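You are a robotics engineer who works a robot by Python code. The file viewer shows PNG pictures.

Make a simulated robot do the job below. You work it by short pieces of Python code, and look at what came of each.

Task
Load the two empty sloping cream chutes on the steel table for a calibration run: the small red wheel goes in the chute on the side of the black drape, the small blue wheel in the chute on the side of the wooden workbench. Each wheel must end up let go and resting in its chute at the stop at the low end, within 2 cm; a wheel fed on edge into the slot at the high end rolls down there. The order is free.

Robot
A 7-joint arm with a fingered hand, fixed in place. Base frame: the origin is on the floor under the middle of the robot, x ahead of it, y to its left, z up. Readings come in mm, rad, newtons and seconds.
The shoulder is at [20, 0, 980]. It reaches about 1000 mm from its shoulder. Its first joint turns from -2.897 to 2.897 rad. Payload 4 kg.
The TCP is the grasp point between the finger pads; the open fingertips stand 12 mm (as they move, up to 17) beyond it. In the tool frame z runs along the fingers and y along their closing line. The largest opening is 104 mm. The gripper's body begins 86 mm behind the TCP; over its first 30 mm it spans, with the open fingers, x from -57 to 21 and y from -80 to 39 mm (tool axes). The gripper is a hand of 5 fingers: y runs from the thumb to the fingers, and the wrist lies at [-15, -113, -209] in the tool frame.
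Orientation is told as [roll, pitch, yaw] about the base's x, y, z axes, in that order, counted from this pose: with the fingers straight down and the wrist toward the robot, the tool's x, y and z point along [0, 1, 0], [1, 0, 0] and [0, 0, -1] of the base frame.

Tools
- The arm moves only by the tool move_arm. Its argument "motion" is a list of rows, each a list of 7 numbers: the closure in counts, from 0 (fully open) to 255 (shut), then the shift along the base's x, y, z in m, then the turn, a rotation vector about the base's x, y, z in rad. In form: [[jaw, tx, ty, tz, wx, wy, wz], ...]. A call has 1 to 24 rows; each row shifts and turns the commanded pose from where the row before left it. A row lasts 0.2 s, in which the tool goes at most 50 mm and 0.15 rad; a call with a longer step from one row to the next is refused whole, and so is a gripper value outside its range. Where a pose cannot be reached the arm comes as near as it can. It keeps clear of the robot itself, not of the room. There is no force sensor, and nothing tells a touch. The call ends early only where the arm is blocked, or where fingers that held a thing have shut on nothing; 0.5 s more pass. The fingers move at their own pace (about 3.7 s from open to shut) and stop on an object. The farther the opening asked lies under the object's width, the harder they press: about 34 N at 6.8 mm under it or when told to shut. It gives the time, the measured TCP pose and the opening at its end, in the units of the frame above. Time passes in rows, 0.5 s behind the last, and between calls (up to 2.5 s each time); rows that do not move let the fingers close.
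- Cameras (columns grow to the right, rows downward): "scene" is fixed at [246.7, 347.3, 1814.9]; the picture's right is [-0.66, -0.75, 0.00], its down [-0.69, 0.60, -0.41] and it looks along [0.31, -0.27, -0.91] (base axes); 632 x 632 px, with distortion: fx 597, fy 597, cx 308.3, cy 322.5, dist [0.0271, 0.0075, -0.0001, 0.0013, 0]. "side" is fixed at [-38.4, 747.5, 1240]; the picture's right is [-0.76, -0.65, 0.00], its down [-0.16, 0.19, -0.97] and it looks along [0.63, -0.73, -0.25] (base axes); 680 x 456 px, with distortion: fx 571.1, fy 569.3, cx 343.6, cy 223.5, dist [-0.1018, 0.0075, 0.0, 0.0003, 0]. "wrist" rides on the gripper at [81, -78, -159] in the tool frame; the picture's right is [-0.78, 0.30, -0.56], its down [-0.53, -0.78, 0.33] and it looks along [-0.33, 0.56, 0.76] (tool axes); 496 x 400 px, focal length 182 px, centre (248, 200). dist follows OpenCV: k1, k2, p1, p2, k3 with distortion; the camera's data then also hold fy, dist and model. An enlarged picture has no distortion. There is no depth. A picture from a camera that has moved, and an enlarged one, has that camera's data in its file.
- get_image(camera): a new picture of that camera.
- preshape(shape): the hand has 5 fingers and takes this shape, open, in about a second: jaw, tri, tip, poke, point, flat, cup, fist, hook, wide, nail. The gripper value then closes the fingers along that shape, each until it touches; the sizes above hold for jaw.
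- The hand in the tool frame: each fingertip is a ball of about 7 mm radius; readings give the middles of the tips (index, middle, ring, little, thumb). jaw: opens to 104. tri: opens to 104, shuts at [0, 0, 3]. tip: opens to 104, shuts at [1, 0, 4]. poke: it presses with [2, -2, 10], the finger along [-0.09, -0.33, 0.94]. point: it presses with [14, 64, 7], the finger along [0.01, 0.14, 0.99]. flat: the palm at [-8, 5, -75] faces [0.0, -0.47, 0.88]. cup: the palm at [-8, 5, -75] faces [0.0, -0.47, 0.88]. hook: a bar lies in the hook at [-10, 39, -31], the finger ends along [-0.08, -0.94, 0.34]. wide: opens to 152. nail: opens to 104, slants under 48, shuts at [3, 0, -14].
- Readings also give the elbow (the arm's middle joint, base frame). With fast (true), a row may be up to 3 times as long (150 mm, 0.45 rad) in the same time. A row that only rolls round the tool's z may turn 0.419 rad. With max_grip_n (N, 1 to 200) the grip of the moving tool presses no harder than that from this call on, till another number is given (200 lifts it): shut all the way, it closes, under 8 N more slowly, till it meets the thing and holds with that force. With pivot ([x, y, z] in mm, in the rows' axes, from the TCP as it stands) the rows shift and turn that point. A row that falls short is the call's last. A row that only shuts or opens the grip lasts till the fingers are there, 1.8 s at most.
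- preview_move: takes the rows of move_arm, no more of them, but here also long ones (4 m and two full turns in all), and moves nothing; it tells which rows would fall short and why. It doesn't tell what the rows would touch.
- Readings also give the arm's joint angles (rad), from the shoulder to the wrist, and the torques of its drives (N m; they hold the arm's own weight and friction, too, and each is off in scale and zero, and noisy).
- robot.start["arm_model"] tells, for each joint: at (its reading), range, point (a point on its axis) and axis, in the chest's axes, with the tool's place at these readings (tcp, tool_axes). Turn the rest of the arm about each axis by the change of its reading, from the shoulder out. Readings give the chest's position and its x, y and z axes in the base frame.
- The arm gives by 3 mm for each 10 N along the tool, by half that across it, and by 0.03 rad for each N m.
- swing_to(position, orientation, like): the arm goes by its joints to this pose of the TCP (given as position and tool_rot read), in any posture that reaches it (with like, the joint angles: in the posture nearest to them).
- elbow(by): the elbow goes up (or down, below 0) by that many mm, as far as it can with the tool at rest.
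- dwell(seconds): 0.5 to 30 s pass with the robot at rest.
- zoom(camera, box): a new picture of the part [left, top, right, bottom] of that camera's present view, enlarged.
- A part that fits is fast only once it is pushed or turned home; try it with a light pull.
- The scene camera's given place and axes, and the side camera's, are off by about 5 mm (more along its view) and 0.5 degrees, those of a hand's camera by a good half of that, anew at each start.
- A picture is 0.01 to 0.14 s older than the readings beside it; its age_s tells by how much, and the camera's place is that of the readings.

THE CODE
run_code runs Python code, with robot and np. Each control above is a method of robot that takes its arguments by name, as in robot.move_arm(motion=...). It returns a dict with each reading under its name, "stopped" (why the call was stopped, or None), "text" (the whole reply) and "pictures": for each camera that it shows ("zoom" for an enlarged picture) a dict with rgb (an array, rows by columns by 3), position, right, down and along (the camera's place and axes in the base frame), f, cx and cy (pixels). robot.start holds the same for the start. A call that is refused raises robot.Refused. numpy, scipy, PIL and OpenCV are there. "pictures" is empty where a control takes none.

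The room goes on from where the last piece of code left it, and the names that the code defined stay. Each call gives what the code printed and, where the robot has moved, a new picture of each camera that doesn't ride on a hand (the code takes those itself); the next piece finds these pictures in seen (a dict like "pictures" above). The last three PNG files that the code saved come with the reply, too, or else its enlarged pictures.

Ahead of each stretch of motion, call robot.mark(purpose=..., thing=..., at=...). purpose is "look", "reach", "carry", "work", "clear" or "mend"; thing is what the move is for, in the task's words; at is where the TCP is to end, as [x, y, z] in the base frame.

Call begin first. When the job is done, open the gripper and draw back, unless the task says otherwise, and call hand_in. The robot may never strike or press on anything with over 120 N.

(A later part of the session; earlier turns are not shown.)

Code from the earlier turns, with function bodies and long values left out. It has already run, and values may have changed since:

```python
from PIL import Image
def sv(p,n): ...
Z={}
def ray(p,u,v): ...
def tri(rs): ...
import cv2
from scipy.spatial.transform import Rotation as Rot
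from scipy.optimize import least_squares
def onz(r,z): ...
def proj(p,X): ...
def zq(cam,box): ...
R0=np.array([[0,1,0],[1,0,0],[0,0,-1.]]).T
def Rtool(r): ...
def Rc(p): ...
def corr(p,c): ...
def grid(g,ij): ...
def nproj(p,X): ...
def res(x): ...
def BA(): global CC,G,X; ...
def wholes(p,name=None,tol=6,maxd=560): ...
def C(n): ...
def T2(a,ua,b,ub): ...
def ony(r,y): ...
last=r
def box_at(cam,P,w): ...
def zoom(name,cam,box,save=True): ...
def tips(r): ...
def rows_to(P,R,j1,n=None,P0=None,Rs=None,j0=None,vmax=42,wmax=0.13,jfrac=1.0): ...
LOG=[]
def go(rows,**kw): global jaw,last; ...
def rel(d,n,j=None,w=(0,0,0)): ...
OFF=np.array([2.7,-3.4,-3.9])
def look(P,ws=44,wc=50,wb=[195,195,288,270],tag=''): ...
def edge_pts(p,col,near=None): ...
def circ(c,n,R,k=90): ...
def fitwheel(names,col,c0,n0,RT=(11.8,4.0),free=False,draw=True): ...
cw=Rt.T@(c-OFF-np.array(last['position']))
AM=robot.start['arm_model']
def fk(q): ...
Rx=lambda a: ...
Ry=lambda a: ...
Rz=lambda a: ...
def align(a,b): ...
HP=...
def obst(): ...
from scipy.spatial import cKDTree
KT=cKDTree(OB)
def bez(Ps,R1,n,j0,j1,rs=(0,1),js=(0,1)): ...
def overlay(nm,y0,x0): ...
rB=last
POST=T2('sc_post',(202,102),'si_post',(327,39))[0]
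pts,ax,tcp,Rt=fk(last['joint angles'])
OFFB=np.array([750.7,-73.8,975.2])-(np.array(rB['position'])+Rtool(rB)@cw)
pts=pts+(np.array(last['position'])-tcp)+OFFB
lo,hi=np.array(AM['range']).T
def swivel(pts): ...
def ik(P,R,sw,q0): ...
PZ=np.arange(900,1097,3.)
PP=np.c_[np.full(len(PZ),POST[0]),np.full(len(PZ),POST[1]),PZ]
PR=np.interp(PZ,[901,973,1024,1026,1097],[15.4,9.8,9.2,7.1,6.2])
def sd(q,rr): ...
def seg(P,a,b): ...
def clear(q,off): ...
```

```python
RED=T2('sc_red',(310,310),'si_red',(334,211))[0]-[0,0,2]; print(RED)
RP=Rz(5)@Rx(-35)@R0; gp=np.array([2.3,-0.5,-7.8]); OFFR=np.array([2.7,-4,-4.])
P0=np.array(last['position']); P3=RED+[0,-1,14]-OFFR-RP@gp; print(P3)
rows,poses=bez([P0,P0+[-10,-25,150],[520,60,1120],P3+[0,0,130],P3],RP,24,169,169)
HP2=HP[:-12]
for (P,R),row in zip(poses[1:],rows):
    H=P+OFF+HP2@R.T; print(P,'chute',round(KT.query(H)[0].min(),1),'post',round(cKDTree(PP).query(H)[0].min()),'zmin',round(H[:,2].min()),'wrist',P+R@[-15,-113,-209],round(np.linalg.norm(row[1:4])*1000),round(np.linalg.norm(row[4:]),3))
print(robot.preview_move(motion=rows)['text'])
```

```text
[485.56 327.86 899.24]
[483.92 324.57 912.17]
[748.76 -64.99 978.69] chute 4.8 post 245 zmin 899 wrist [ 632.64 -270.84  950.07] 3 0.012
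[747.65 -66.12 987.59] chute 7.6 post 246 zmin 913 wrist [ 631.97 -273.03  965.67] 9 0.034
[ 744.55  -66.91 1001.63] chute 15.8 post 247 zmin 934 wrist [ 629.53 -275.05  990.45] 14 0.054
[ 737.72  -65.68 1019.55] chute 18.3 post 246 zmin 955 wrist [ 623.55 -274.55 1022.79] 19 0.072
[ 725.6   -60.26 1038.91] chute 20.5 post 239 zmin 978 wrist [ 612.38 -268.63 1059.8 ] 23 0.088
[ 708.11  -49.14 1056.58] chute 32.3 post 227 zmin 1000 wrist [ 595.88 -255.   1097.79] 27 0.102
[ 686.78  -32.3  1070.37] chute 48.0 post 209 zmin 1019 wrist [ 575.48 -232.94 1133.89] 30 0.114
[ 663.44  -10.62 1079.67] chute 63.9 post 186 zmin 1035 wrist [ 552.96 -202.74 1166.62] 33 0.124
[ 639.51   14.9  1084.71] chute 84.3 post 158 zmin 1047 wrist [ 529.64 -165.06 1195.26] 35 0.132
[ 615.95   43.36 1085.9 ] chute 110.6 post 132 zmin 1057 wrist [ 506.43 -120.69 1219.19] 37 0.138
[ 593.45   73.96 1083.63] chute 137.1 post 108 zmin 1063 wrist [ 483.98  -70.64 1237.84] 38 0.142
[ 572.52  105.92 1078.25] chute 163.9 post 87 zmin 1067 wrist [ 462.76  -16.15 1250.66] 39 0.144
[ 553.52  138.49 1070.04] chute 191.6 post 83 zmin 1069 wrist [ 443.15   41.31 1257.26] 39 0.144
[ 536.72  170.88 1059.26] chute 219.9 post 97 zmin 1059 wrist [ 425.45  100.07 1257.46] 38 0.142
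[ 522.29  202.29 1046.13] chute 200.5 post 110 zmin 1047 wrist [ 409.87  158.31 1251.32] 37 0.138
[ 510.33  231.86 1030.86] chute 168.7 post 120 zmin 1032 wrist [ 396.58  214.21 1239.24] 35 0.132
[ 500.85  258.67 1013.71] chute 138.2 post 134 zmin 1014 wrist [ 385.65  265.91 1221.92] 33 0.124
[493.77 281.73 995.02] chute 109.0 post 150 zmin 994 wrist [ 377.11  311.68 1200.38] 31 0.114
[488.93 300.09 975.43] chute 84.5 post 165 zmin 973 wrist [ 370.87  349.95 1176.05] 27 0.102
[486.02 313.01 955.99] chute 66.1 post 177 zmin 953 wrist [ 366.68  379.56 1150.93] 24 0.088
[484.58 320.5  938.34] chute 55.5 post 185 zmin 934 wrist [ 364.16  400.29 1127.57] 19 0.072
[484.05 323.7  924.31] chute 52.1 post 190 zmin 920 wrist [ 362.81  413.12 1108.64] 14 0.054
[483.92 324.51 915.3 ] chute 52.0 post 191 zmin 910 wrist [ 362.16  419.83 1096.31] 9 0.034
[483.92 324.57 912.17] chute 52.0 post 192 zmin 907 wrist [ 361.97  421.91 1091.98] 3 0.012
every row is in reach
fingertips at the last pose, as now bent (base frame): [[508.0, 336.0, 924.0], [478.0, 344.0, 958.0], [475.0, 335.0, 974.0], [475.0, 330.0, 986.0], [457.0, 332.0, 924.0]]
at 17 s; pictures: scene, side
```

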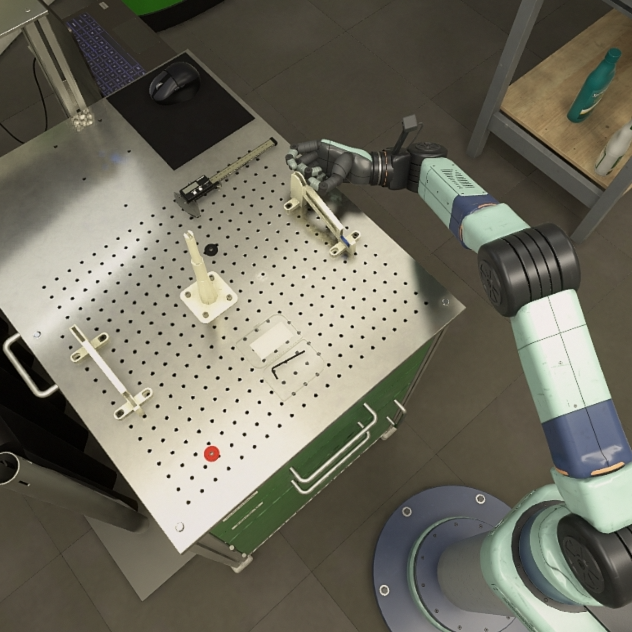

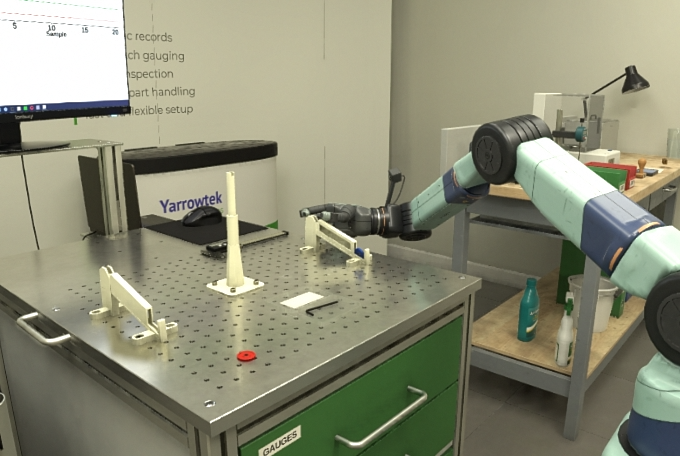

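```python
P3=P3+[0,0,3]
rows,poses=bez([P0,P0+[-10,-25,150],[520,60,1120],P3+[0,0,130],P3],RP,24,169,169)
robot.mark(purpose='reach',thing='small red wheel',at=P3.round().tolist())
r=go(rows)
tp=tips(r)+OFFR; print(tp[[0,4]])
look(RED+[-4,0,14],ws=84,wc=64,wb=[185,190,309,290])
for n in ('si_h','sc_h','w_h'): print(n,proj(C(n),tp[[0,4]]))
```

```text
t: 22.2
position: [483.3, 324.0, 917.0]
tool_rot: [-0.611, 0.001, 0.085]
grip_width: 35.0
shape: nail
fingertips: [[1.2, 24.1, -13.8], [-8.6, -4.5, -48.1], [-25.2, -6.7, -55.7], [-35.4, -8.2, -62.9], [1.9, -24.6, -15.3]]
joint angles: [-1.339, 0.703, -0.668, 1.504, -0.534, 0.949, 0.829]
joint torques: [0.05, -18.22, -4.4, -7.94, -1.02, 0.08, 0.06]
elbow: [73.7, 240.1, 1269.9]
joints allow a turn about the tool's z of: [1.571, -2.618]
chest position: [-0.6, 0.1, 979.5]
chest axes: [[1.0, 0.0, 0.0], [0.0, 1.0, 0.0], [0.0, 0.0, 1.0]]
stopped None
[[509.27 330.91 923.59]
 [460.62 328.21 924.47]]
si_h [[212.04 124.53]
 [422.61 202.12]]
sc_h [[178.09 173.49]
 [386.72 406.05]]
w_h [[285.16  80.41]
 [230.92 242.15]]
at 22 s; pictures: scene, side, si_h.png, sc_h.png, w_h.png
```

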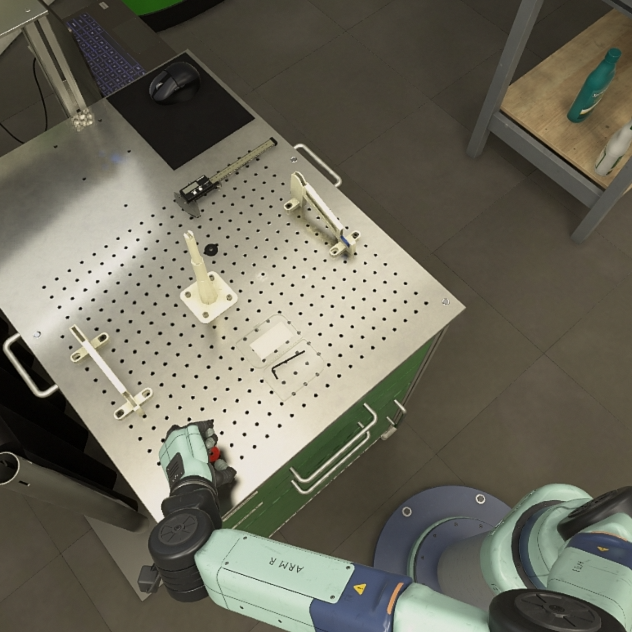

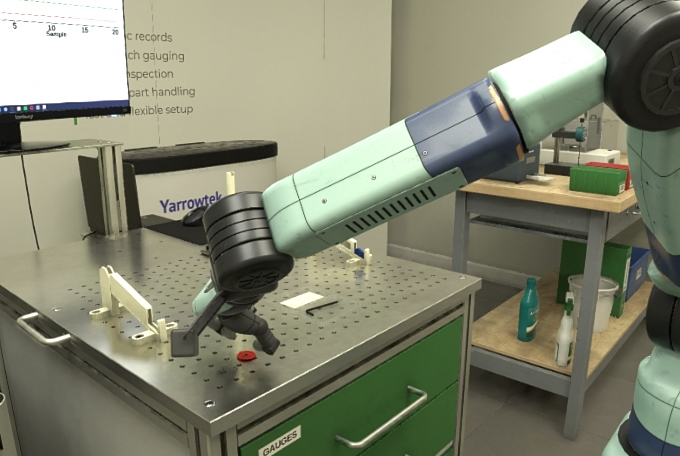

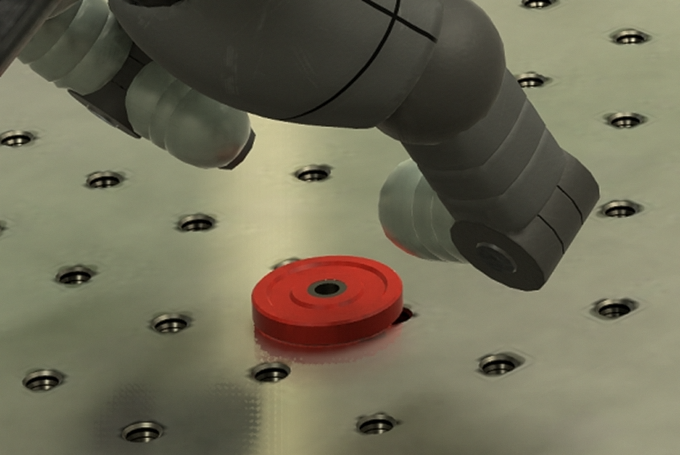

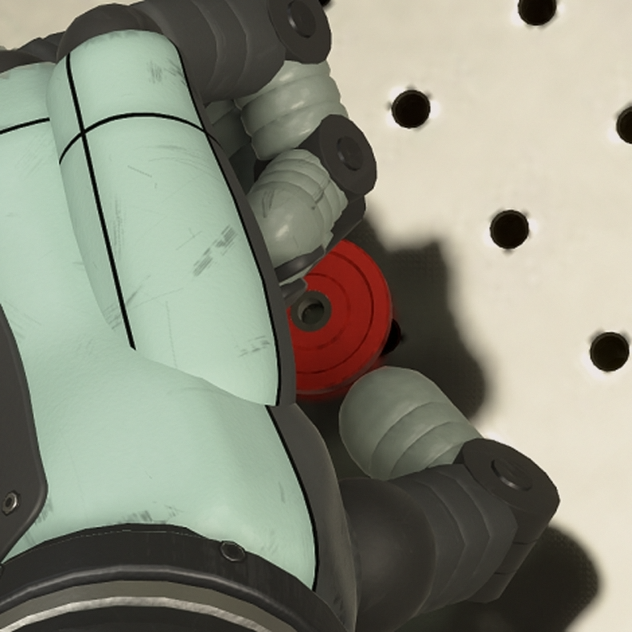

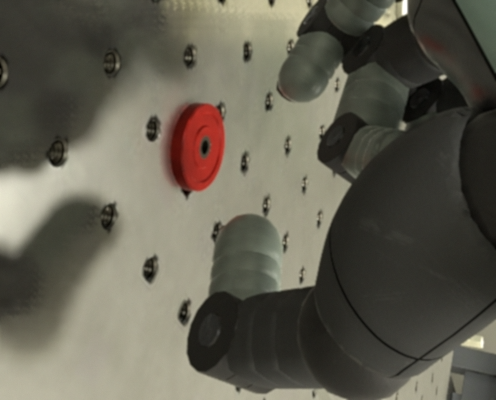

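```python
b=T2('sc_h',(389,414),'si_h',(426,206)); print('thumb',b)
hub=RED+[0,0,2]; e=np.array([205,147])-proj(C('w_h'),hub)[0]; print('wrist err',e, np.array([247,246])-proj(C('w_h'),b[0])[0])
e2=np.array([247,246])-proj(C('w_h'),b[0])[0]
a=tri([ray(C('si_h'),211,127),ray(C('w_h'),*(np.array([302,79])-e2))]); print('index',a)
Rt=Rtool(last)
# knuckle faces
k=tri([(ray(C('si_h'),495,258)[0]-9.5*Rt[:,0],ray(C('si_h'),495,258)[1]),(ray(C('sc_h'),511,473)[0]+9.5*Rt[:,0],ray(C('sc_h'),511,473)[1])]); print('knuckle',k)
print('mid',(a[0]+b[0])/2,RED)
```

```text
thumb (array([459.45, 328.62, 924.34]), 0.06)
wrist err [17.91 -0.95] [18.77  0.41]
index (array([510.42, 330.27, 922.51]), [np.float64(0.053505033343651164), np.float64(0.05350503334348293)])
knuckle (array([436.98, 327.91, 931.31]), [np.float64(0.6065040815977844), np.float64(0.6065040815976642)])
mid [484.94 329.44 923.43] [485.56 327.86 899.24]
at 22 s; pictures: none, as the robot has not moved
```

```python
robot.mark(purpose='reach',thing='small red wheel',at=[484,327,902])
r=go(rel([1.2,2.6,-14.8],4))
tp=tips(r)+OFFR; print(tp[[0,4]])
look(RED+[-4,0,8],ws=70,wc=50,wb=[190,195,283,270])
for n in ('si_h','sc_h','w_h'): print(n,proj(C(n),tp[[0,4]]))
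```

```text
t: 23.4
position: [485.0, 325.7, 901.5]
tool_rot: [-0.611, 0.002, 0.085]
grip_width: 35.0
shape: nail
fingertips: [[1.2, 24.1, -13.8], [-8.6, -4.5, -48.1], [-25.2, -6.7, -55.7], [-35.4, -8.2, -62.9], [1.9, -24.6, -15.3]]
joint angles: [-1.332, 0.731, -0.661, 1.504, -0.529, 0.93, 0.846]
joint torques: [0.28, -18.44, -4.49, -8.04, -1.03, -0.02, 0.13]
elbow: [80.3, 245.5, 1263.4]
joints allow a turn about the tool's z of: [1.571, -2.618]
chest position: [-0.6, 0.1, 979.5]
chest axes: [[1.0, 0.0, 0.0], [0.0, 1.0, 0.0], [0.0, 0.0, 1.0]]
stopped None
[[510.98 332.62 908.07]
 [462.33 329.91 908.99]]
si_h [[174.81 167.33]
 [423.47 263.13]]
sc_h [[140.59 149.04]
 [403.56 442.61]]
w_h [[356.81  80.78]
 [285.26 295.12]]
at 23 s; pictures: scene, side, si_h.png, sc_h.png, w_h.png
```

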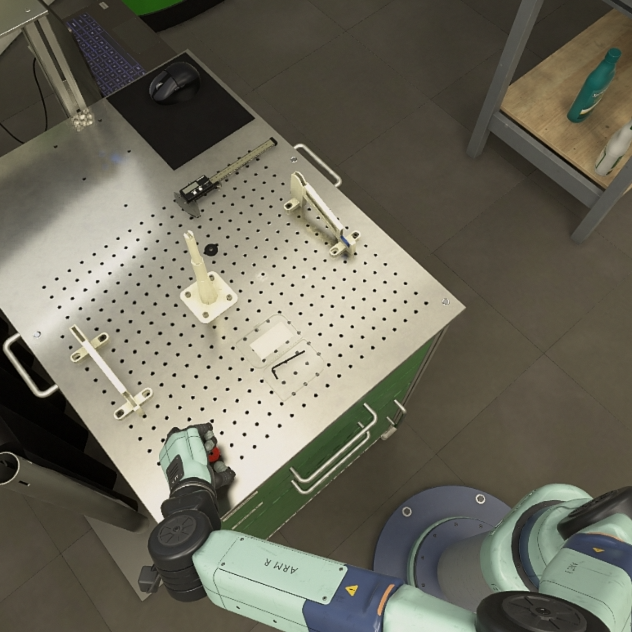

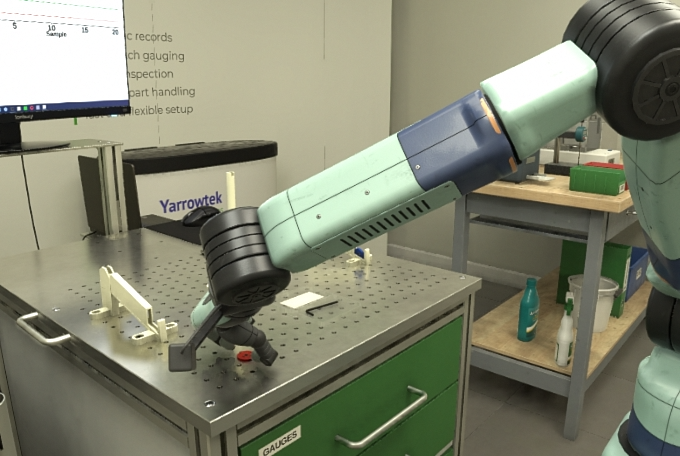

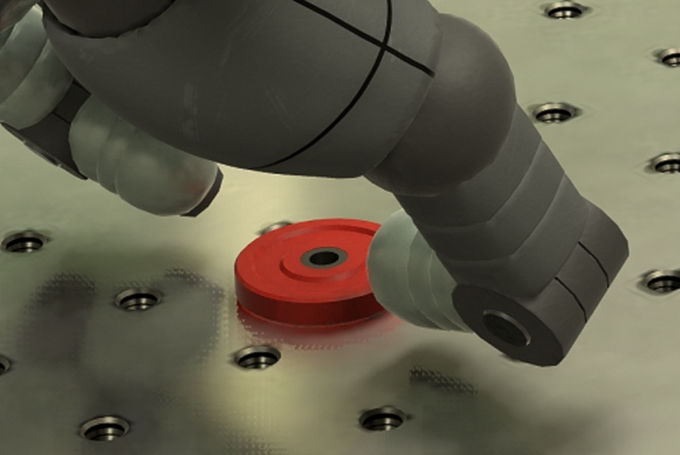

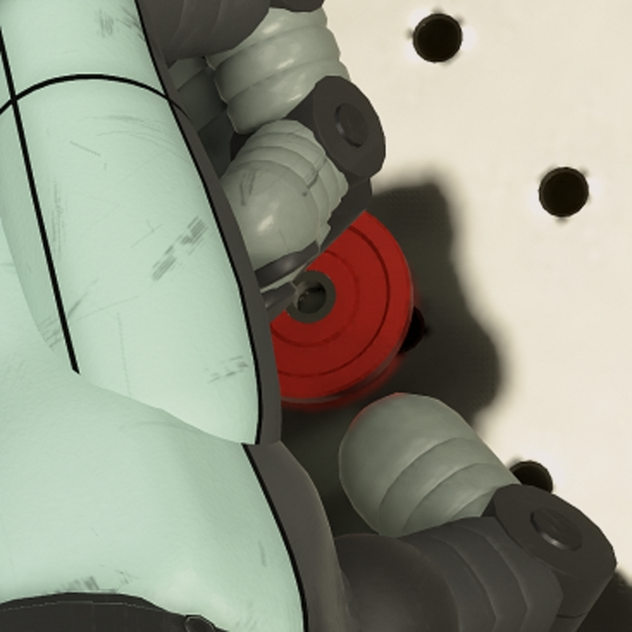

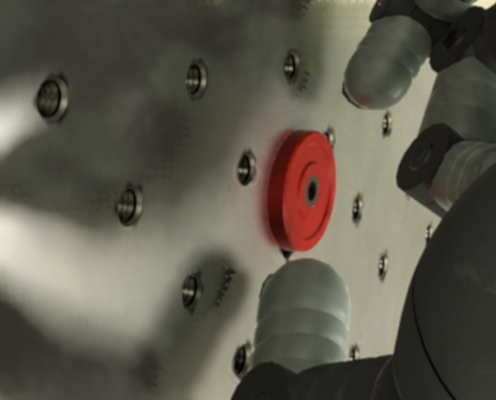

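```python
print(T2('sc_h',(402,455),'si_h',(424,265)))
robot.mark(purpose='reach',thing='small red wheel',at=[485,326,898])
r=go(rel([0,0.1,-3.8],2)+[[255,0,0,0,0,0,0]],max_grip_n=5)
look(RED+[-4,0,8],ws=70,wc=50,wb=[190,195,283,270])
```

```text
(array([461.14, 330.9 , 909.51]), 0.05)
t: 25.5
position: [484.7, 326.7, 898.6]
tool_rot: [-0.609, 0.001, 0.088]
grip_width: 16.4
shape: nail
fingertips: [[3.1, 15.1, -12.8], [-8.5, -4.2, -53.1], [-24.5, -6.9, -60.5], [-36.2, -8.3, -66.7], [1.7, -19.2, -13.5]]
joint angles: [-1.332, 0.737, -0.661, 1.504, -0.529, 0.925, 0.85]
joint torques: [0.11, -17.56, -4.0, -5.97, -0.6, -0.07, 0.16]
elbow: [78.1, 247.9, 1262.0]
joints allow a turn about the tool's z of: [1.571, -2.618]
chest position: [-0.7, 0.1, 979.5]
chest axes: [[1.0, 0.0, 0.0001], [0.0, 1.0, 0.0], [-0.0001, 0.0, 1.0]]
stopped None
at 25 s; pictures: scene, side, si_h.png, sc_h.png, w_h.png
```

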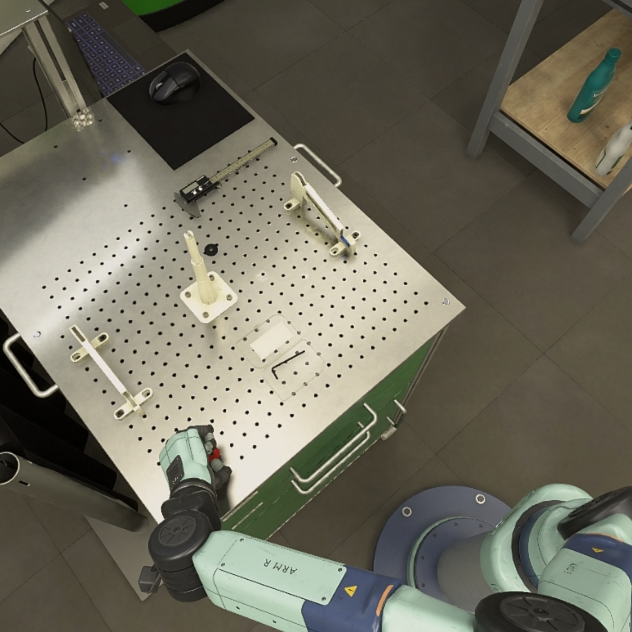

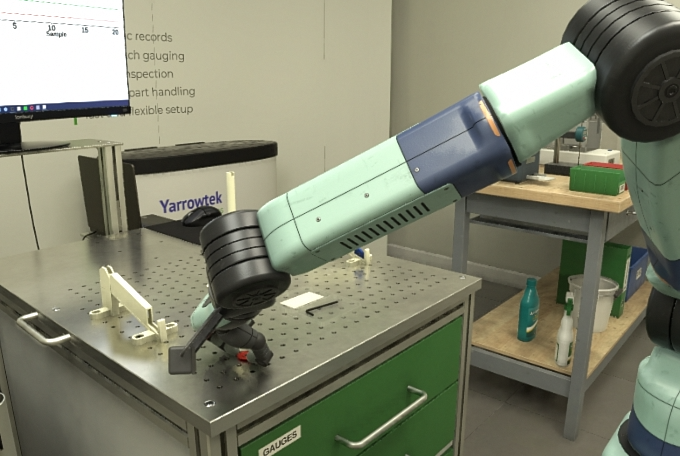

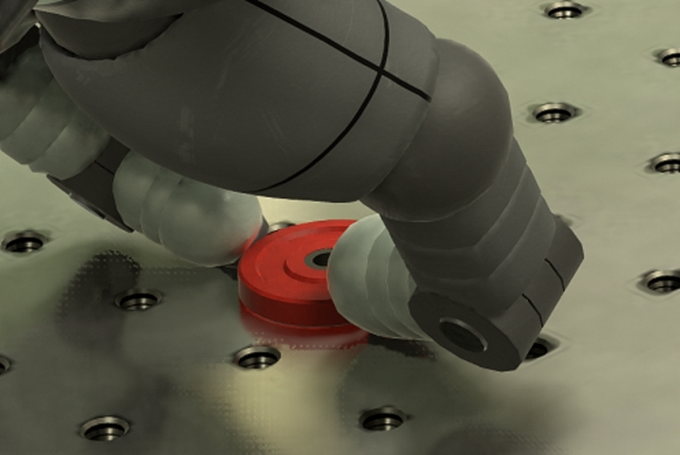

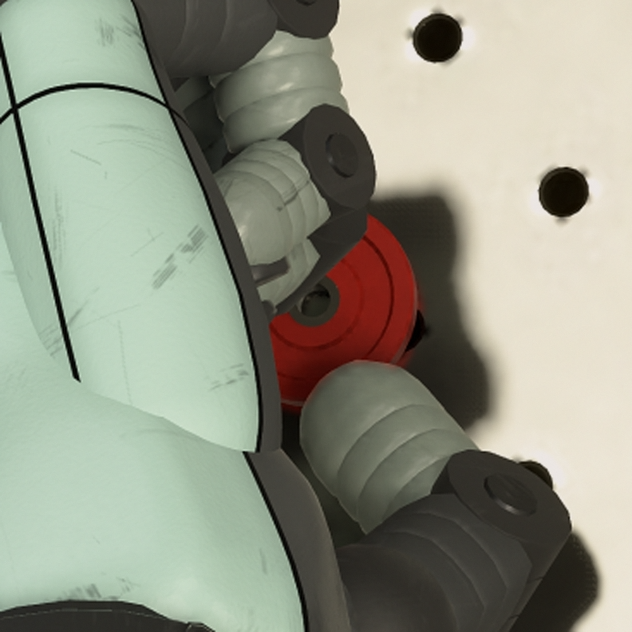

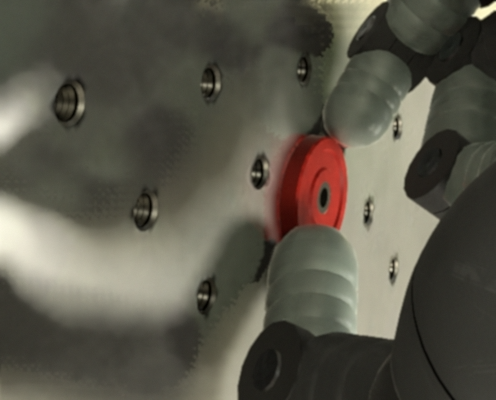

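```python
print(T2('sc_h',(362,422),'si_h',(382,275)),T2('sc_h',(315,301),'si_h',(327,259)))
robot.mark(purpose='carry',thing='small red wheel',at=[485,326,922])
r=go([[255,0,0,0.008,0,0,0]]*3)
look(RED+[-4,0,26],ws=70,wc=50,wb=[190,195,283,270])
```

```text
(array([468.17, 332.14, 906.17]), 0.03) (array([484.68, 327.76, 901.22]), 0.2)
t: 26.5
position: [485.1, 326.6, 921.6]
tool_rot: [-0.609, 0.003, 0.086]
grip_width: 3.1
shape: nail
fingertips: [[3.2, 5.7, -13.7], [-7.5, -3.4, -47.8], [-24.5, -7.0, -56.2], [-36.3, -9.5, -61.6], [2.0, -10.5, -14.6]]
joint angles: [-1.332, 0.7, -0.663, 1.489, -0.532, 0.963, 0.819]
joint torques: [-0.35, -19.05, -4.58, -8.17, -1.15, 0.1, 0.09]
elbow: [79.3, 239.8, 1268.9]
joints allow a turn about the tool's z of: [1.571, -2.618]
chest position: [-0.6, 0.1, 979.5]
chest axes: [[1.0, 0.0, 0.0], [0.0, 1.0, 0.0], [0.0, 0.0, 1.0]]
stopped in row 3: the held thing left the tool; the commanded pose is now the measured one
stopped stopped in row 3: the held thing left the tool; the commanded pose is now the measured one
at 27 s; pictures: scene, side, si_h.png, sc_h.png, w_h.png
```

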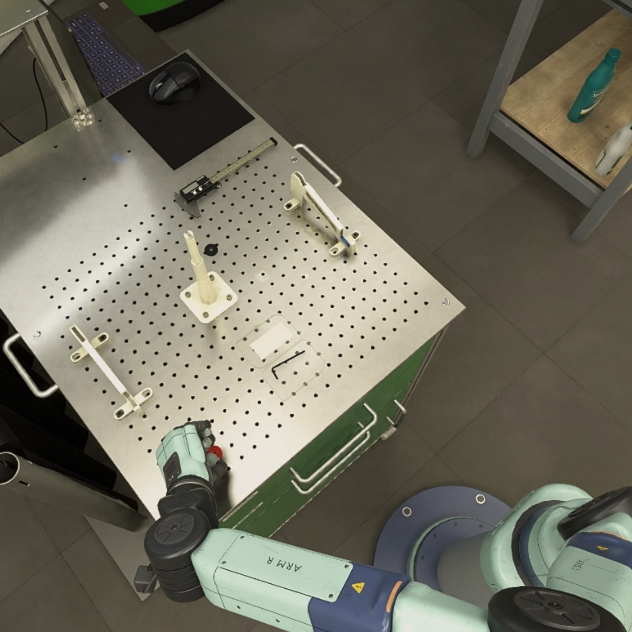

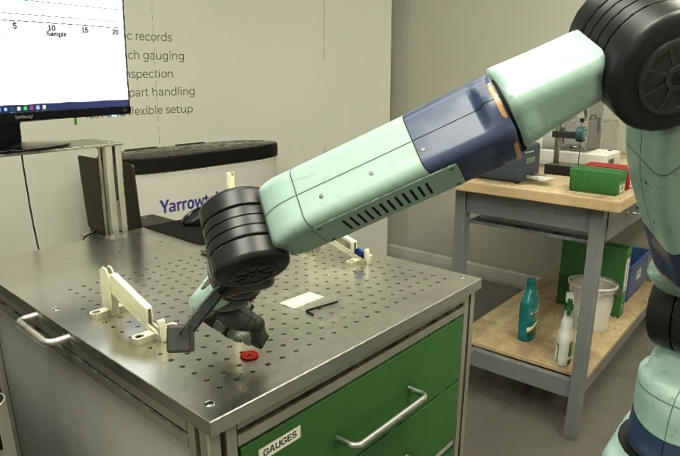

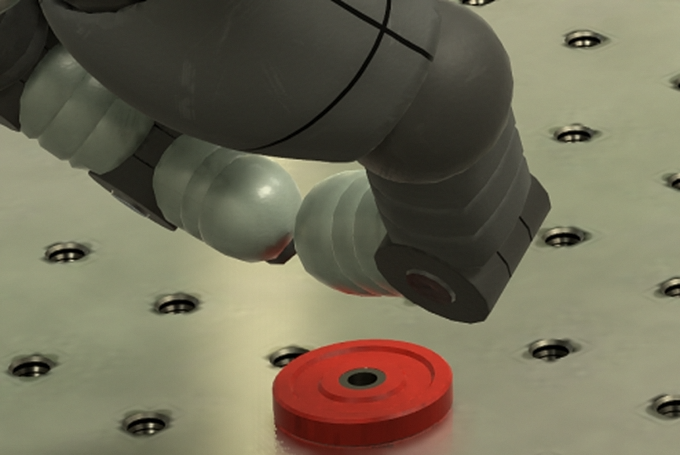

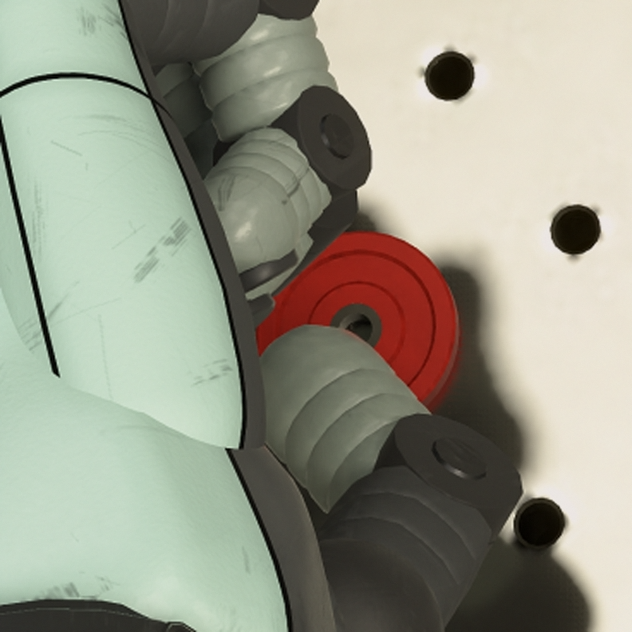

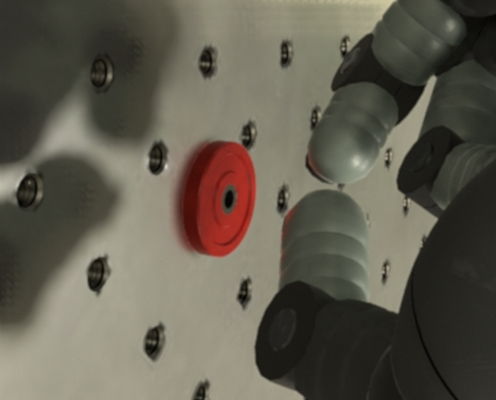

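```python
RED2=T2('sc_h',(356,327),'si_h',(363,378)); print(RED2); RED2=RED2[0]-[0,0,2]
zoom('si_o','side',box_at('side',RED+[-4,0,8],70),save=False); zoom('sc_o','scene',box_at('scene',RED+[-4,0,8],50),save=False)
rg=LOG[-2]; rh=LOG[-3]
def wcam(r):
    p=dict(C('w_h')); p['position']=p['position']+np.array(r['position'])-np.array(last['position']); return p
for rr,tsc,tsi,tw,isi,iw in ((rh,(402,455),(424,265),(306,301),(174,170),(377,78)),(rg,(362,422),(382,275),(313,268),(216,220),(358,114))):
    b=T2('sc_o',tsc,'si_o',tsi)[0]; e2=np.array(tw)-proj(wcam(rr),b)[0]
    a=tri([ray(C('si_o'),*isi),ray(wcam(rr),*(np.array(iw)-e2))]); print('thumb',b,'index',a, 'index on z',[onz(ray(C('si_o'),*isi),z) for z in (904,905,907.5)])
    print(' readings',tips(rr)[[4,0]]+OFFR, rr['position'])
```

```text
(array([483.48, 324.19, 901.12]), 0.0)
thumb [461.14 330.9  909.51] index (array([512.89, 331.34, 906.59]), [np.float64(0.013187984066390513), np.float64(0.013187984066331378)]) index on z [array([517.16, 328.11, 904.  ]), array([515.5 , 329.36, 905.  ]), array([511.35, 332.49, 907.5 ])]
 readings [[462.33 329.91 908.99]
 [510.98 332.62 908.07]] [485.0, 325.7, 901.5]
thumb [468.17 332.14 906.17] index (array([504.96, 330.75, 901.91]), [np.float64(0.42967068734713576), np.float64(0.42967068734703656)]) index on z [array([500.8 , 333.86, 904.  ]), array([499.19, 335.1 , 905.  ]), array([495.16, 338.18, 907.5 ])]
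 readings [[467.48 330.1  904.72]
 [501.58 333.85 903.31]] [484.7, 326.7, 898.6]
at 27 s; pictures: 131_zoom.png, 132_zoom.png
```

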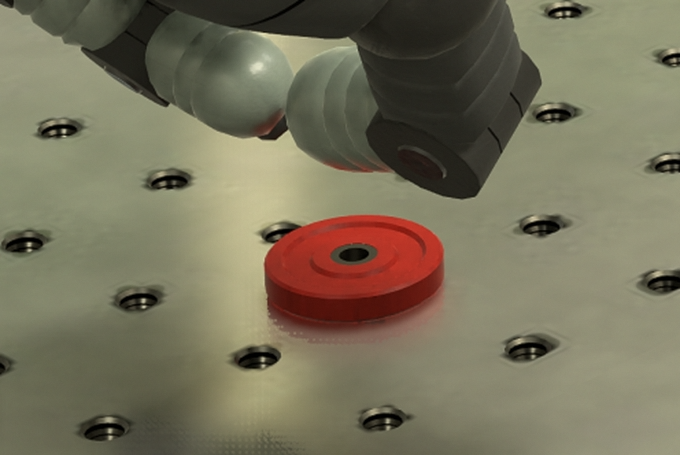

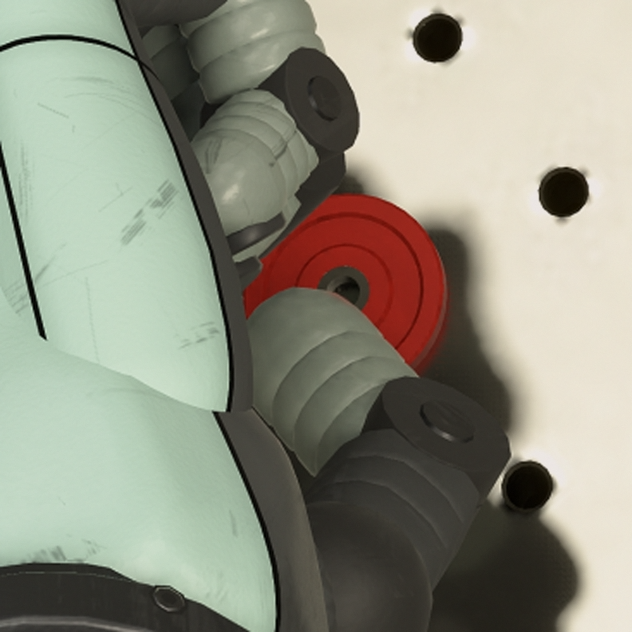

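```python
m=Rtool(rh).T@np.array([-1.1,9.7,10.8]); print(m)
RP=Rz(5)@Ry(-2)@Rx(-27)@R0
P0=np.array(last['position']); P3=np.array([RED2[0]+1.0,RED2[1],907.8])-OFFR-RP@m; print(P3)
w=Rot.from_matrix(RP@Rtool(last).T).as_rotvec(); d=P3-P0
u=np.linspace(0,1,10); ss=lambda u:3*u**2-2*u**3
a=np.diff(ss(np.clip(u/0.8,0,1))); b=np.diff(ss(np.clip((u-0.25)/0.75,0,1)))
rows=[[169.,d[0]*a[i]/1000,d[1]*a[i]/1000,d[2]*b[i]/1000,*(w*a[i]).tolist()] for i in range(9)]
robot.mark(purpose='mend',thing='small red wheel',at=P3.round().tolist())
r=go(rows,max_grip_n=10)
tp=tips(r)+OFFR; print(tp[[0,4]])
look(RED2+[-4,0,8],ws=70,wc=50,wb=[190,195,283,270])
for n in ('si_h','sc_h','w_h'): print(n,proj(C(n),tp[[0,4]]))
```

```text
[  1.8   -0.29 -14.44]
[483.2  320.13 899.76]
t: 28.8
position: [483.1, 319.5, 899.9]
tool_rot: [-0.479, -0.034, 0.083]
grip_width: 34.8
shape: nail
fingertips: [[2.0, 24.6, -14.4], [-8.1, -4.4, -47.8], [-24.5, -6.5, -54.6], [-36.3, -9.5, -61.6], [1.1, -25.5, -14.7]]
joint angles: [-1.344, 0.661, -0.682, 1.606, -0.532, 0.796, 0.93]
joint torques: [0.21, -17.23, -4.27, -7.8, -0.92, -0.08, 0.15]
elbow: [71.3, 229.0, 1279.4]
joints allow a turn about the tool's z of: [1.745, -2.793]
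chest position: [-0.6, 0.1, 979.5]
chest axes: [[1.0, 0.0, 0.0], [0.0, 1.0, 0.0], [0.0, 0.0, 1.0]]
stopped None
[[509.2  325.89 908.59]
 [459.34 321.08 907.56]]
si_h [[193.06 151.47]
 [461.46 256.95]]
sc_h [[156.37 135.58]
 [442.03 427.39]]
w_h [[357.43  76.53]
 [286.93 305.84]]
at 29 s; pictures: scene, side, si_h.png, sc_h.png, w_h.png
```

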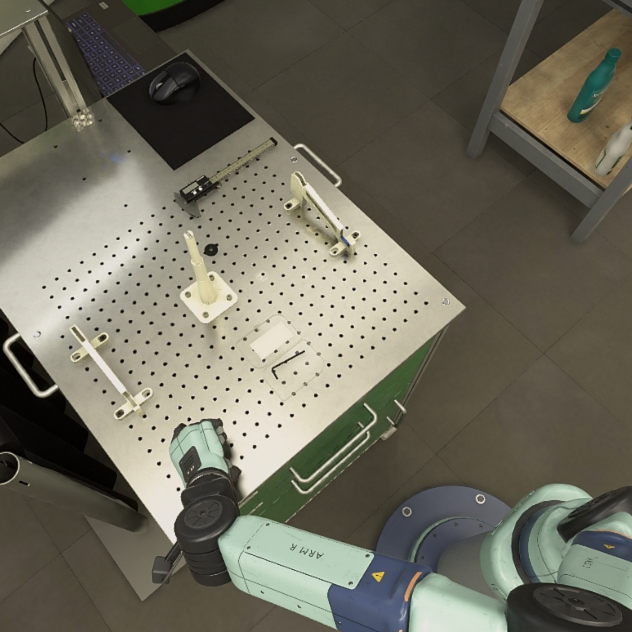

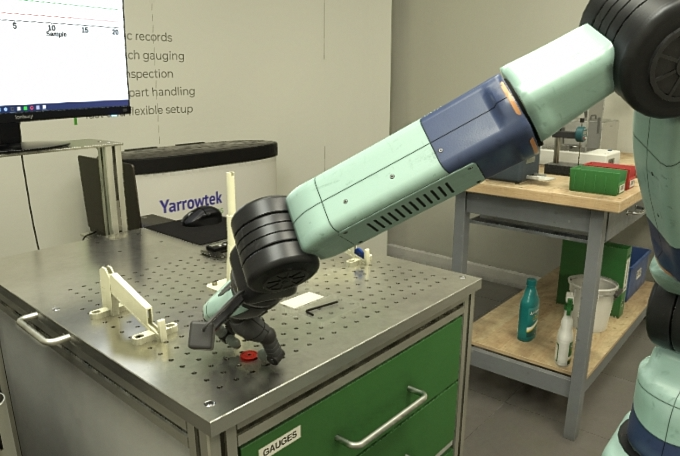

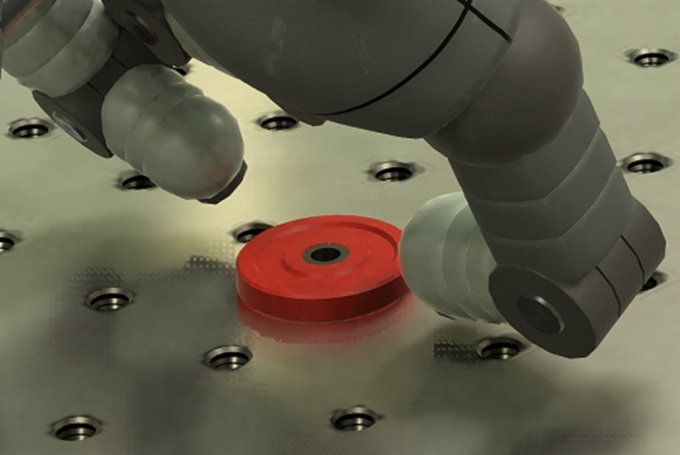

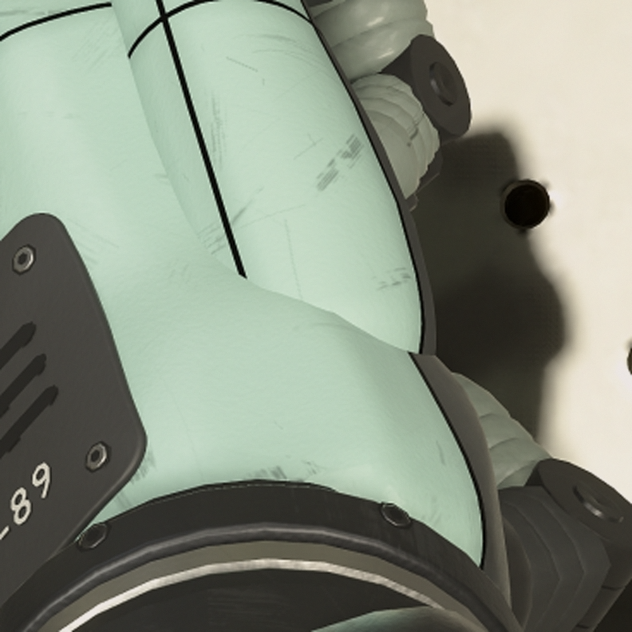

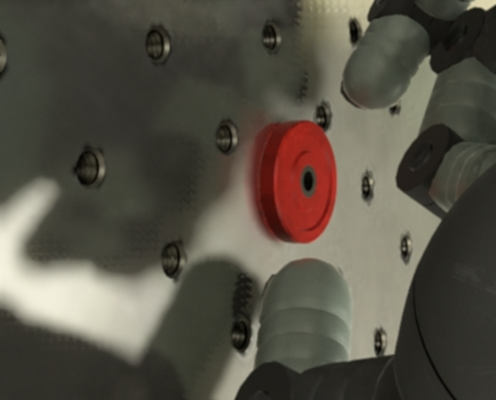

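```python
hub=RED2+[0,0,2]; e=np.array([308,181])-proj(C('w_h'),hub)[0]; print(e,proj(C('si_h'),hub))
a=tri([ray(C('si_h'),196,153),ray(C('w_h'),*(np.array([375,77])-e))]); b=tri([ray(C('si_h'),455,250),ray(C('w_h'),*(np.array([307,301])-e))]); print('index',a,'thumb',b)
Rt=Rtool(last)
k=tri([(ray(C('si_h'),541,313)[0]-9.5*Rt[:,0],ray(C('si_h'),541,313)[1]),(ray(C('sc_h'),590,499)[0]+9.5*Rt[:,0],ray(C('sc_h'),590,499)[1])]); print('knuckle',k)
kb=Rtool(rh).T@(np.array([459.45,328.62,924.34])-[436.98,327.91,931.31]); ki=Rtool(rh).T@(np.array([510.6,330.0,922.3])-[436.98,327.91,931.31])
print('thumb',k[0]+Rt@kb,'index',k[0]+Rt@ki,'mid',k[0]+Rt@(kb+ki)/2,RED2)
print(proj(C('si_h'),np.array([k[0]+Rt@kb,k[0]+Rt@ki])))
```

```text
[16.9  -2.62] [[326.35 253.86]]
index (array([508.06, 326.22, 909.04]), [np.float64(0.1730722518351953), np.float64(0.17307225183547248)]) thumb (array([459.12, 322.37, 909.04]), [np.float64(0.0892956089735329), np.float64(0.08929560897368542)])
knuckle (array([437.19, 320.85, 914.95]), [np.float64(1.3564977270451029), np.float64(1.3564977270449883)])
thumb [459.82 322.45 908.69] index [511.01 324.01 908.12] mid [485.41 323.23 908.4 ] [483.48 324.19 899.12]
[[450.87 251.7 ]
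 [195.65 146.18]]
at 29 s; pictures: none, as the robot has not moved
```

```python
robot.mark(purpose='mend',thing='small red wheel',at=[483,320,895])
r=go(rel([0,0.5,-5.8],2)+[[255,0,0,0,0,0,0]],max_grip_n=5)
look(RED2+[-4,0,8],ws=70,wc=50,wb=[190,195,283,270])
```

```text
t: 30.9
position: [483.2, 320.7, 897.1]
tool_rot: [-0.475, -0.038, 0.085]
grip_width: 18.7
shape: nail
fingertips: [[3.1, 16.2, -14.6], [-8.2, -3.8, -52.0], [-25.1, -6.7, -59.9], [-35.6, -7.7, -65.5], [2.3, -17.6, -14.8]]
joint angles: [-1.344, 0.667, -0.682, 1.607, -0.532, 0.789, 0.937]
joint torques: [0.21, -15.51, -3.67, -6.04, -0.54, -0.27, 0.21]
elbow: [71.7, 229.9, 1277.5]
joints allow a turn about the tool's z of: [1.745, -2.793]
chest position: [-0.7, 0.0, 979.5]
chest axes: [[1.0, 0.0, 0.0001], [0.0, 1.0, 0.0001], [-0.0001, -0.0001, 1.0]]
stopped None
at 31 s; pictures: scene, side, si_h.png, sc_h.png, w_h.png
```

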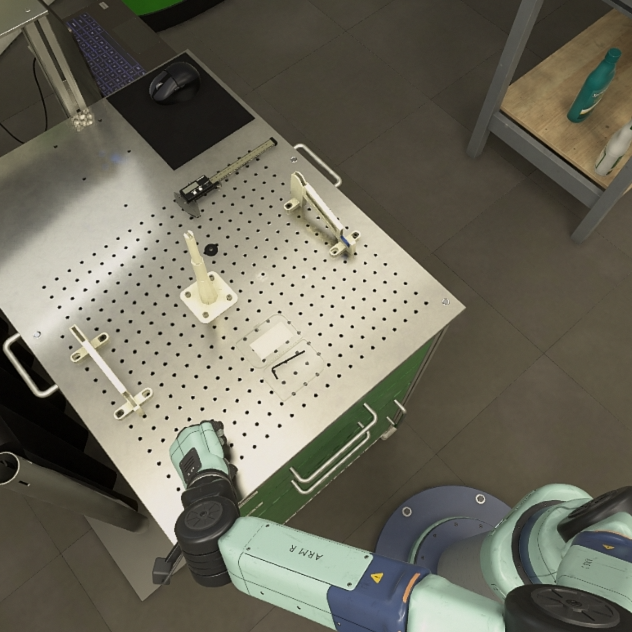

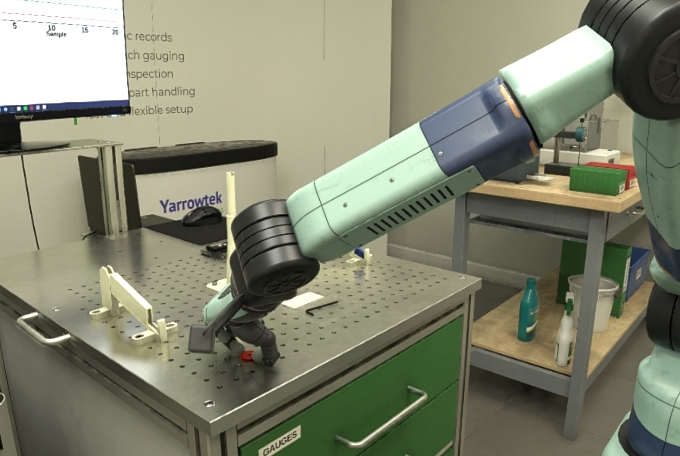

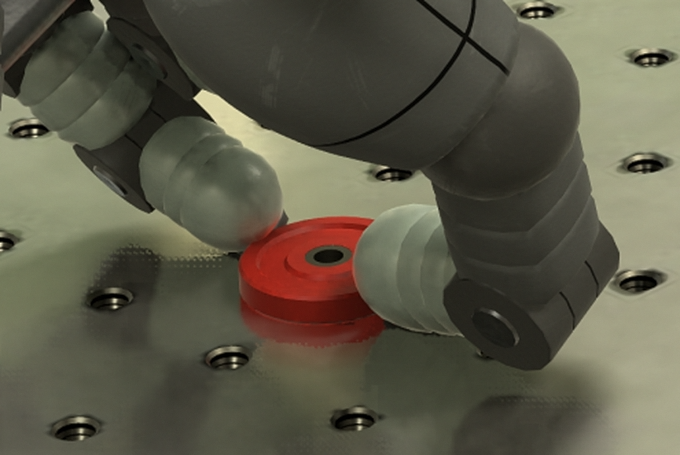

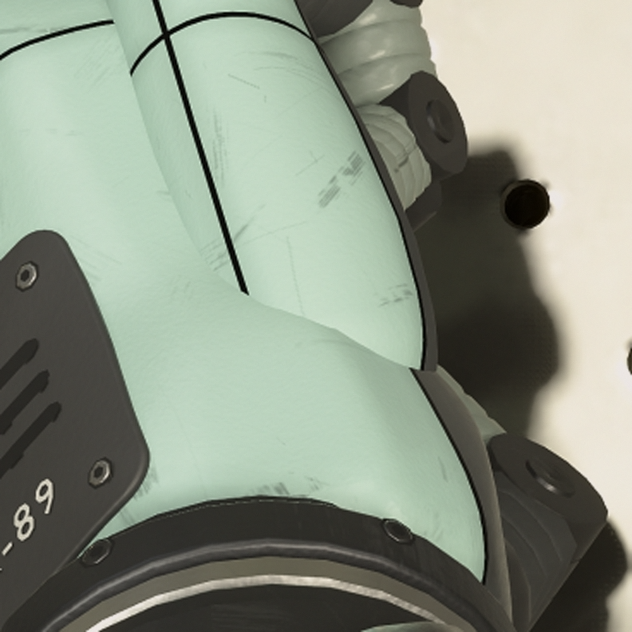

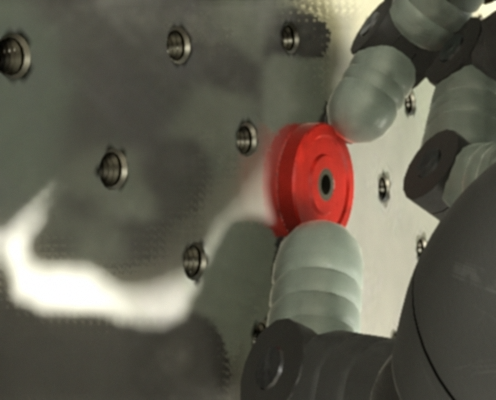

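```python
hub=onz(ray(C('si_h'),328,256),901.15); e=np.array([325,184])-proj(C('w_h'),hub)[0]; print(hub,e)
print('index',onz(ray(C('si_h'),235,205),903.7),'thumb',onz(ray(C('si_h'),408,268),904.8))
a=tri([ray(C('si_h'),235,205),ray(C('w_h'),*(np.array([361,110])-e))]); b=tri([ray(C('si_h'),408,268),ray(C('w_h'),*(np.array([319,264])-e))]); print('index',a,'thumb',b)
```

```text
[482.78 324.49 901.15] [18.72 -3.08]
index [500.02 326.29 903.7 ] thumb [466.47 324.3  904.8 ]
index (array([500.08, 326.12, 903.99]), [np.float64(0.3389974748075055), np.float64(0.33899747480754294)]) thumb (array([464.45, 325.82, 906.53]), [np.float64(0.4214337367517976), np.float64(0.4214337367516024)])
at 31 s; pictures: none, as the robot has not moved
```

```python
robot.mark(purpose='carry',thing='small red wheel',at=[483,320,918])
r=go([[255,0,0,0.008,0,0,0]]*3)
look(RED2+[-4,0,24],ws=70,wc=50,wb=[190,195,283,270])
```

```text
t: 32.0
position: [483.6, 321.2, 919.2]
tool_rot: [-0.478, -0.034, 0.085]
grip_width: 19.2
shape: nail
fingertips: [[2.6, 14.9, -14.1], [-8.0, -3.0, -53.9], [-24.4, -6.5, -61.9], [-35.5, -5.5, -68.0], [1.6, -18.4, -14.2]]
joint angles: [-1.342, 0.632, -0.681, 1.587, -0.532, 0.831, 0.902]
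joint torques: [0.25, -17.49, -3.93, -8.35, -0.89, 0.0, 0.04]
elbow: [72.8, 220.0, 1286.8]
joints allow a turn about the tool's z of: [1.745, -2.793]
chest position: [-0.6, 0.1, 979.5]
chest axes: [[1.0, 0.0, 0.0], [0.0, 1.0, 0.0], [0.0, 0.0, 1.0]]
stopped None
at 32 s; pictures: scene, side, si_h.png, sc_h.png, w_h.png
```

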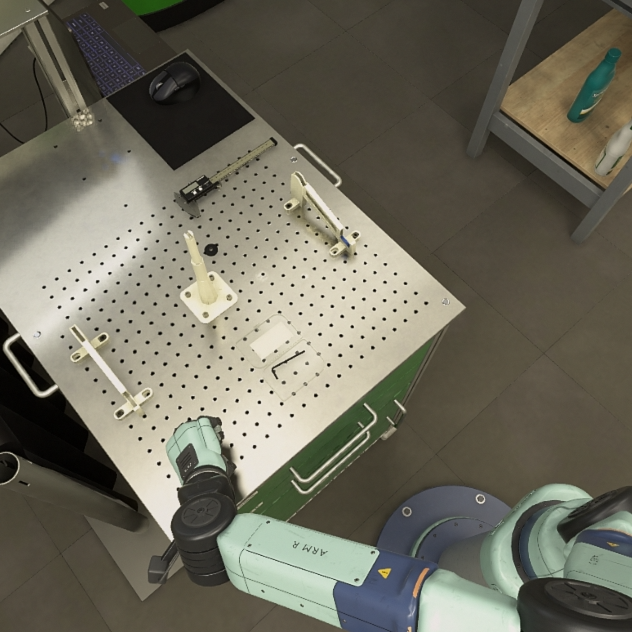

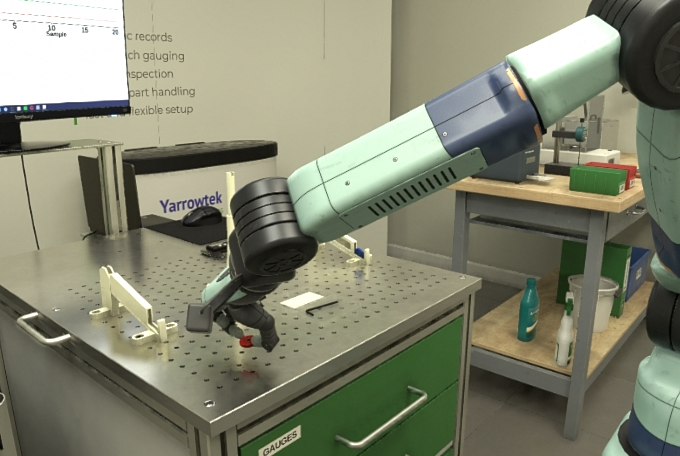

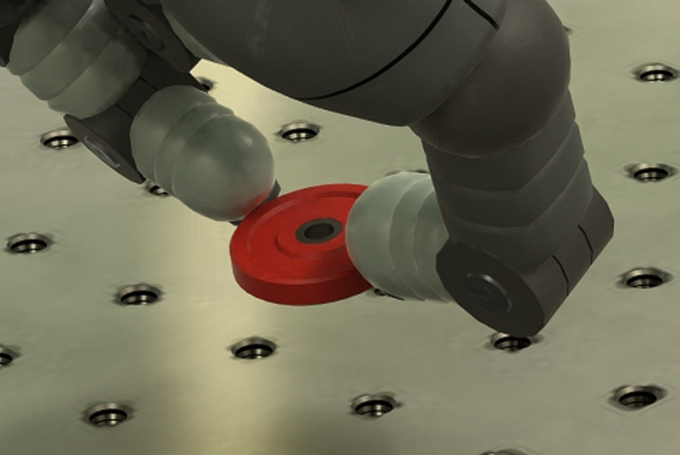

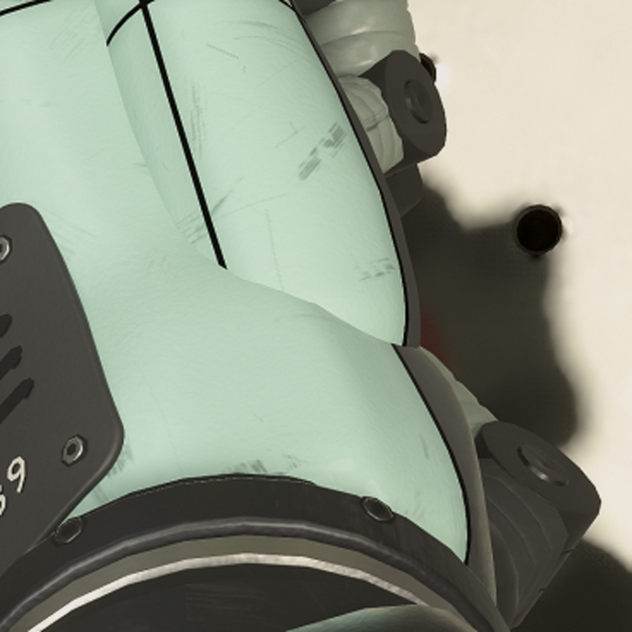

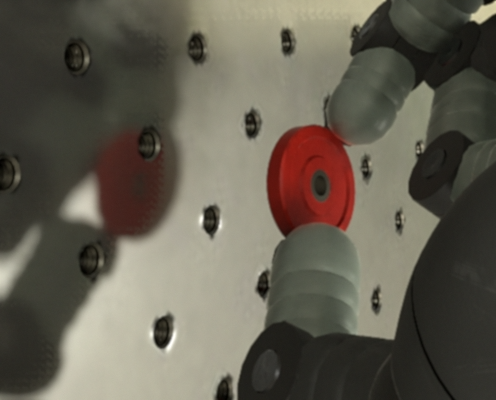

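```python
Z['w_c']=dict(Z['w_h']); Z['w_c']['cx']+=17.5; Z['w_c']['cy']+=-2.8
c,n=fitwheel(['si_h','w_c'],'red',RED2+[0,0,21],[0,0.15,0.99],RT=(11.85,3.8))
fitwheel(['si_h'],'red',c,n,RT=(11.85,3.8),draw=False); fitwheel(['w_c'],'red',c,n,RT=(11.85,3.8),draw=False)
Rt=Rtool(last); cr=Rt.T@(c-OFFR-np.array(last['position'])); nr=Rt.T@n; print(cr,np.round(nr,3),np.degrees(np.arcsin(nr[:2])))
print('tilt yaw th | housing box ring fore cam table centre')
def RA(nr,th,tilt=0,yaw=0):
    R=Ry(th)@Rx(90+np.degrees(np.arcsin(nr[0])))@R0
    return Rz(-yaw)@Rx(-tilt)@align(R@nr,[0.003,-1,0])@R
for tilt,yaw in ((0,0),(3,2)):
  for th in (0,-5,-10):
    R=RA(nr,th,tilt,yaw); P=np.array([746,373.35,976])-OFFB-R@cr
    q,e=ik(P,R,np.radians(20),[-0.3,1,0,1.1,2.2,0.8,-0.7]); print(tilt,yaw,th,clear(q,OFFB).round(0),q.round(2),round(e,1))
print(np.degrees(swivel(fk(last['joint angles'])[0])))
```

```text
wheel [485.57 321.94 918.17] n [-0.0056, 0.1518, 0.9884] R,T 11.85 3.8 rms 0.257 [113, 113]
wheel [486.17 322.09 917.96] n [-0.0277, 0.1379, 0.9901] R,T 11.85 3.8 rms 0.183 [113]
wheel [484.5  323.   919.24] n [0.0025, 0.1282, 0.9917] R,T 11.85 3.8 rms 0.062 [113]
[ 2.88 -0.23 -4.85] [-0.32  0.04 -0.95] [-18.64   2.35]
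tilt yaw th | housing box ring fore cam table centre
0 0 0 [19. 11. 22. 55. 30. 77. 67.] [-0.53  0.95 -0.43  1.18  2.09  0.76 -0.63] 0.0
0 0 -5 [20. 12. 23. 58. 32. 66. 70.] [-0.53  0.96 -0.43  1.2   2.21  0.78 -0.79] 0.0
0 0 -10 [23. 13. 24. 58. 33. 54. 73.] [-0.53  0.97 -0.43  1.22  2.31  0.82 -0.94] 0.0
3 2 0 [27. 21. 29. 62. 37. 87. 75.] [-0.55  0.93 -0.44  1.2   2.06  0.69 -0.62] 0.0
3 2 -5 [29. 20. 30. 65. 39. 76. 78.] [-0.55  0.93 -0.44  1.22  2.18  0.72 -0.79] 0.0
3 2 -10 [30. 20. 30. 67. 40. 64. 81.] [-0.55  0.94 -0.44  1.23  2.29  0.75 -0.95] 0.0
22.50943443479822
at 32 s; pictures: fit_si_h.png, fit_w_c.png
```

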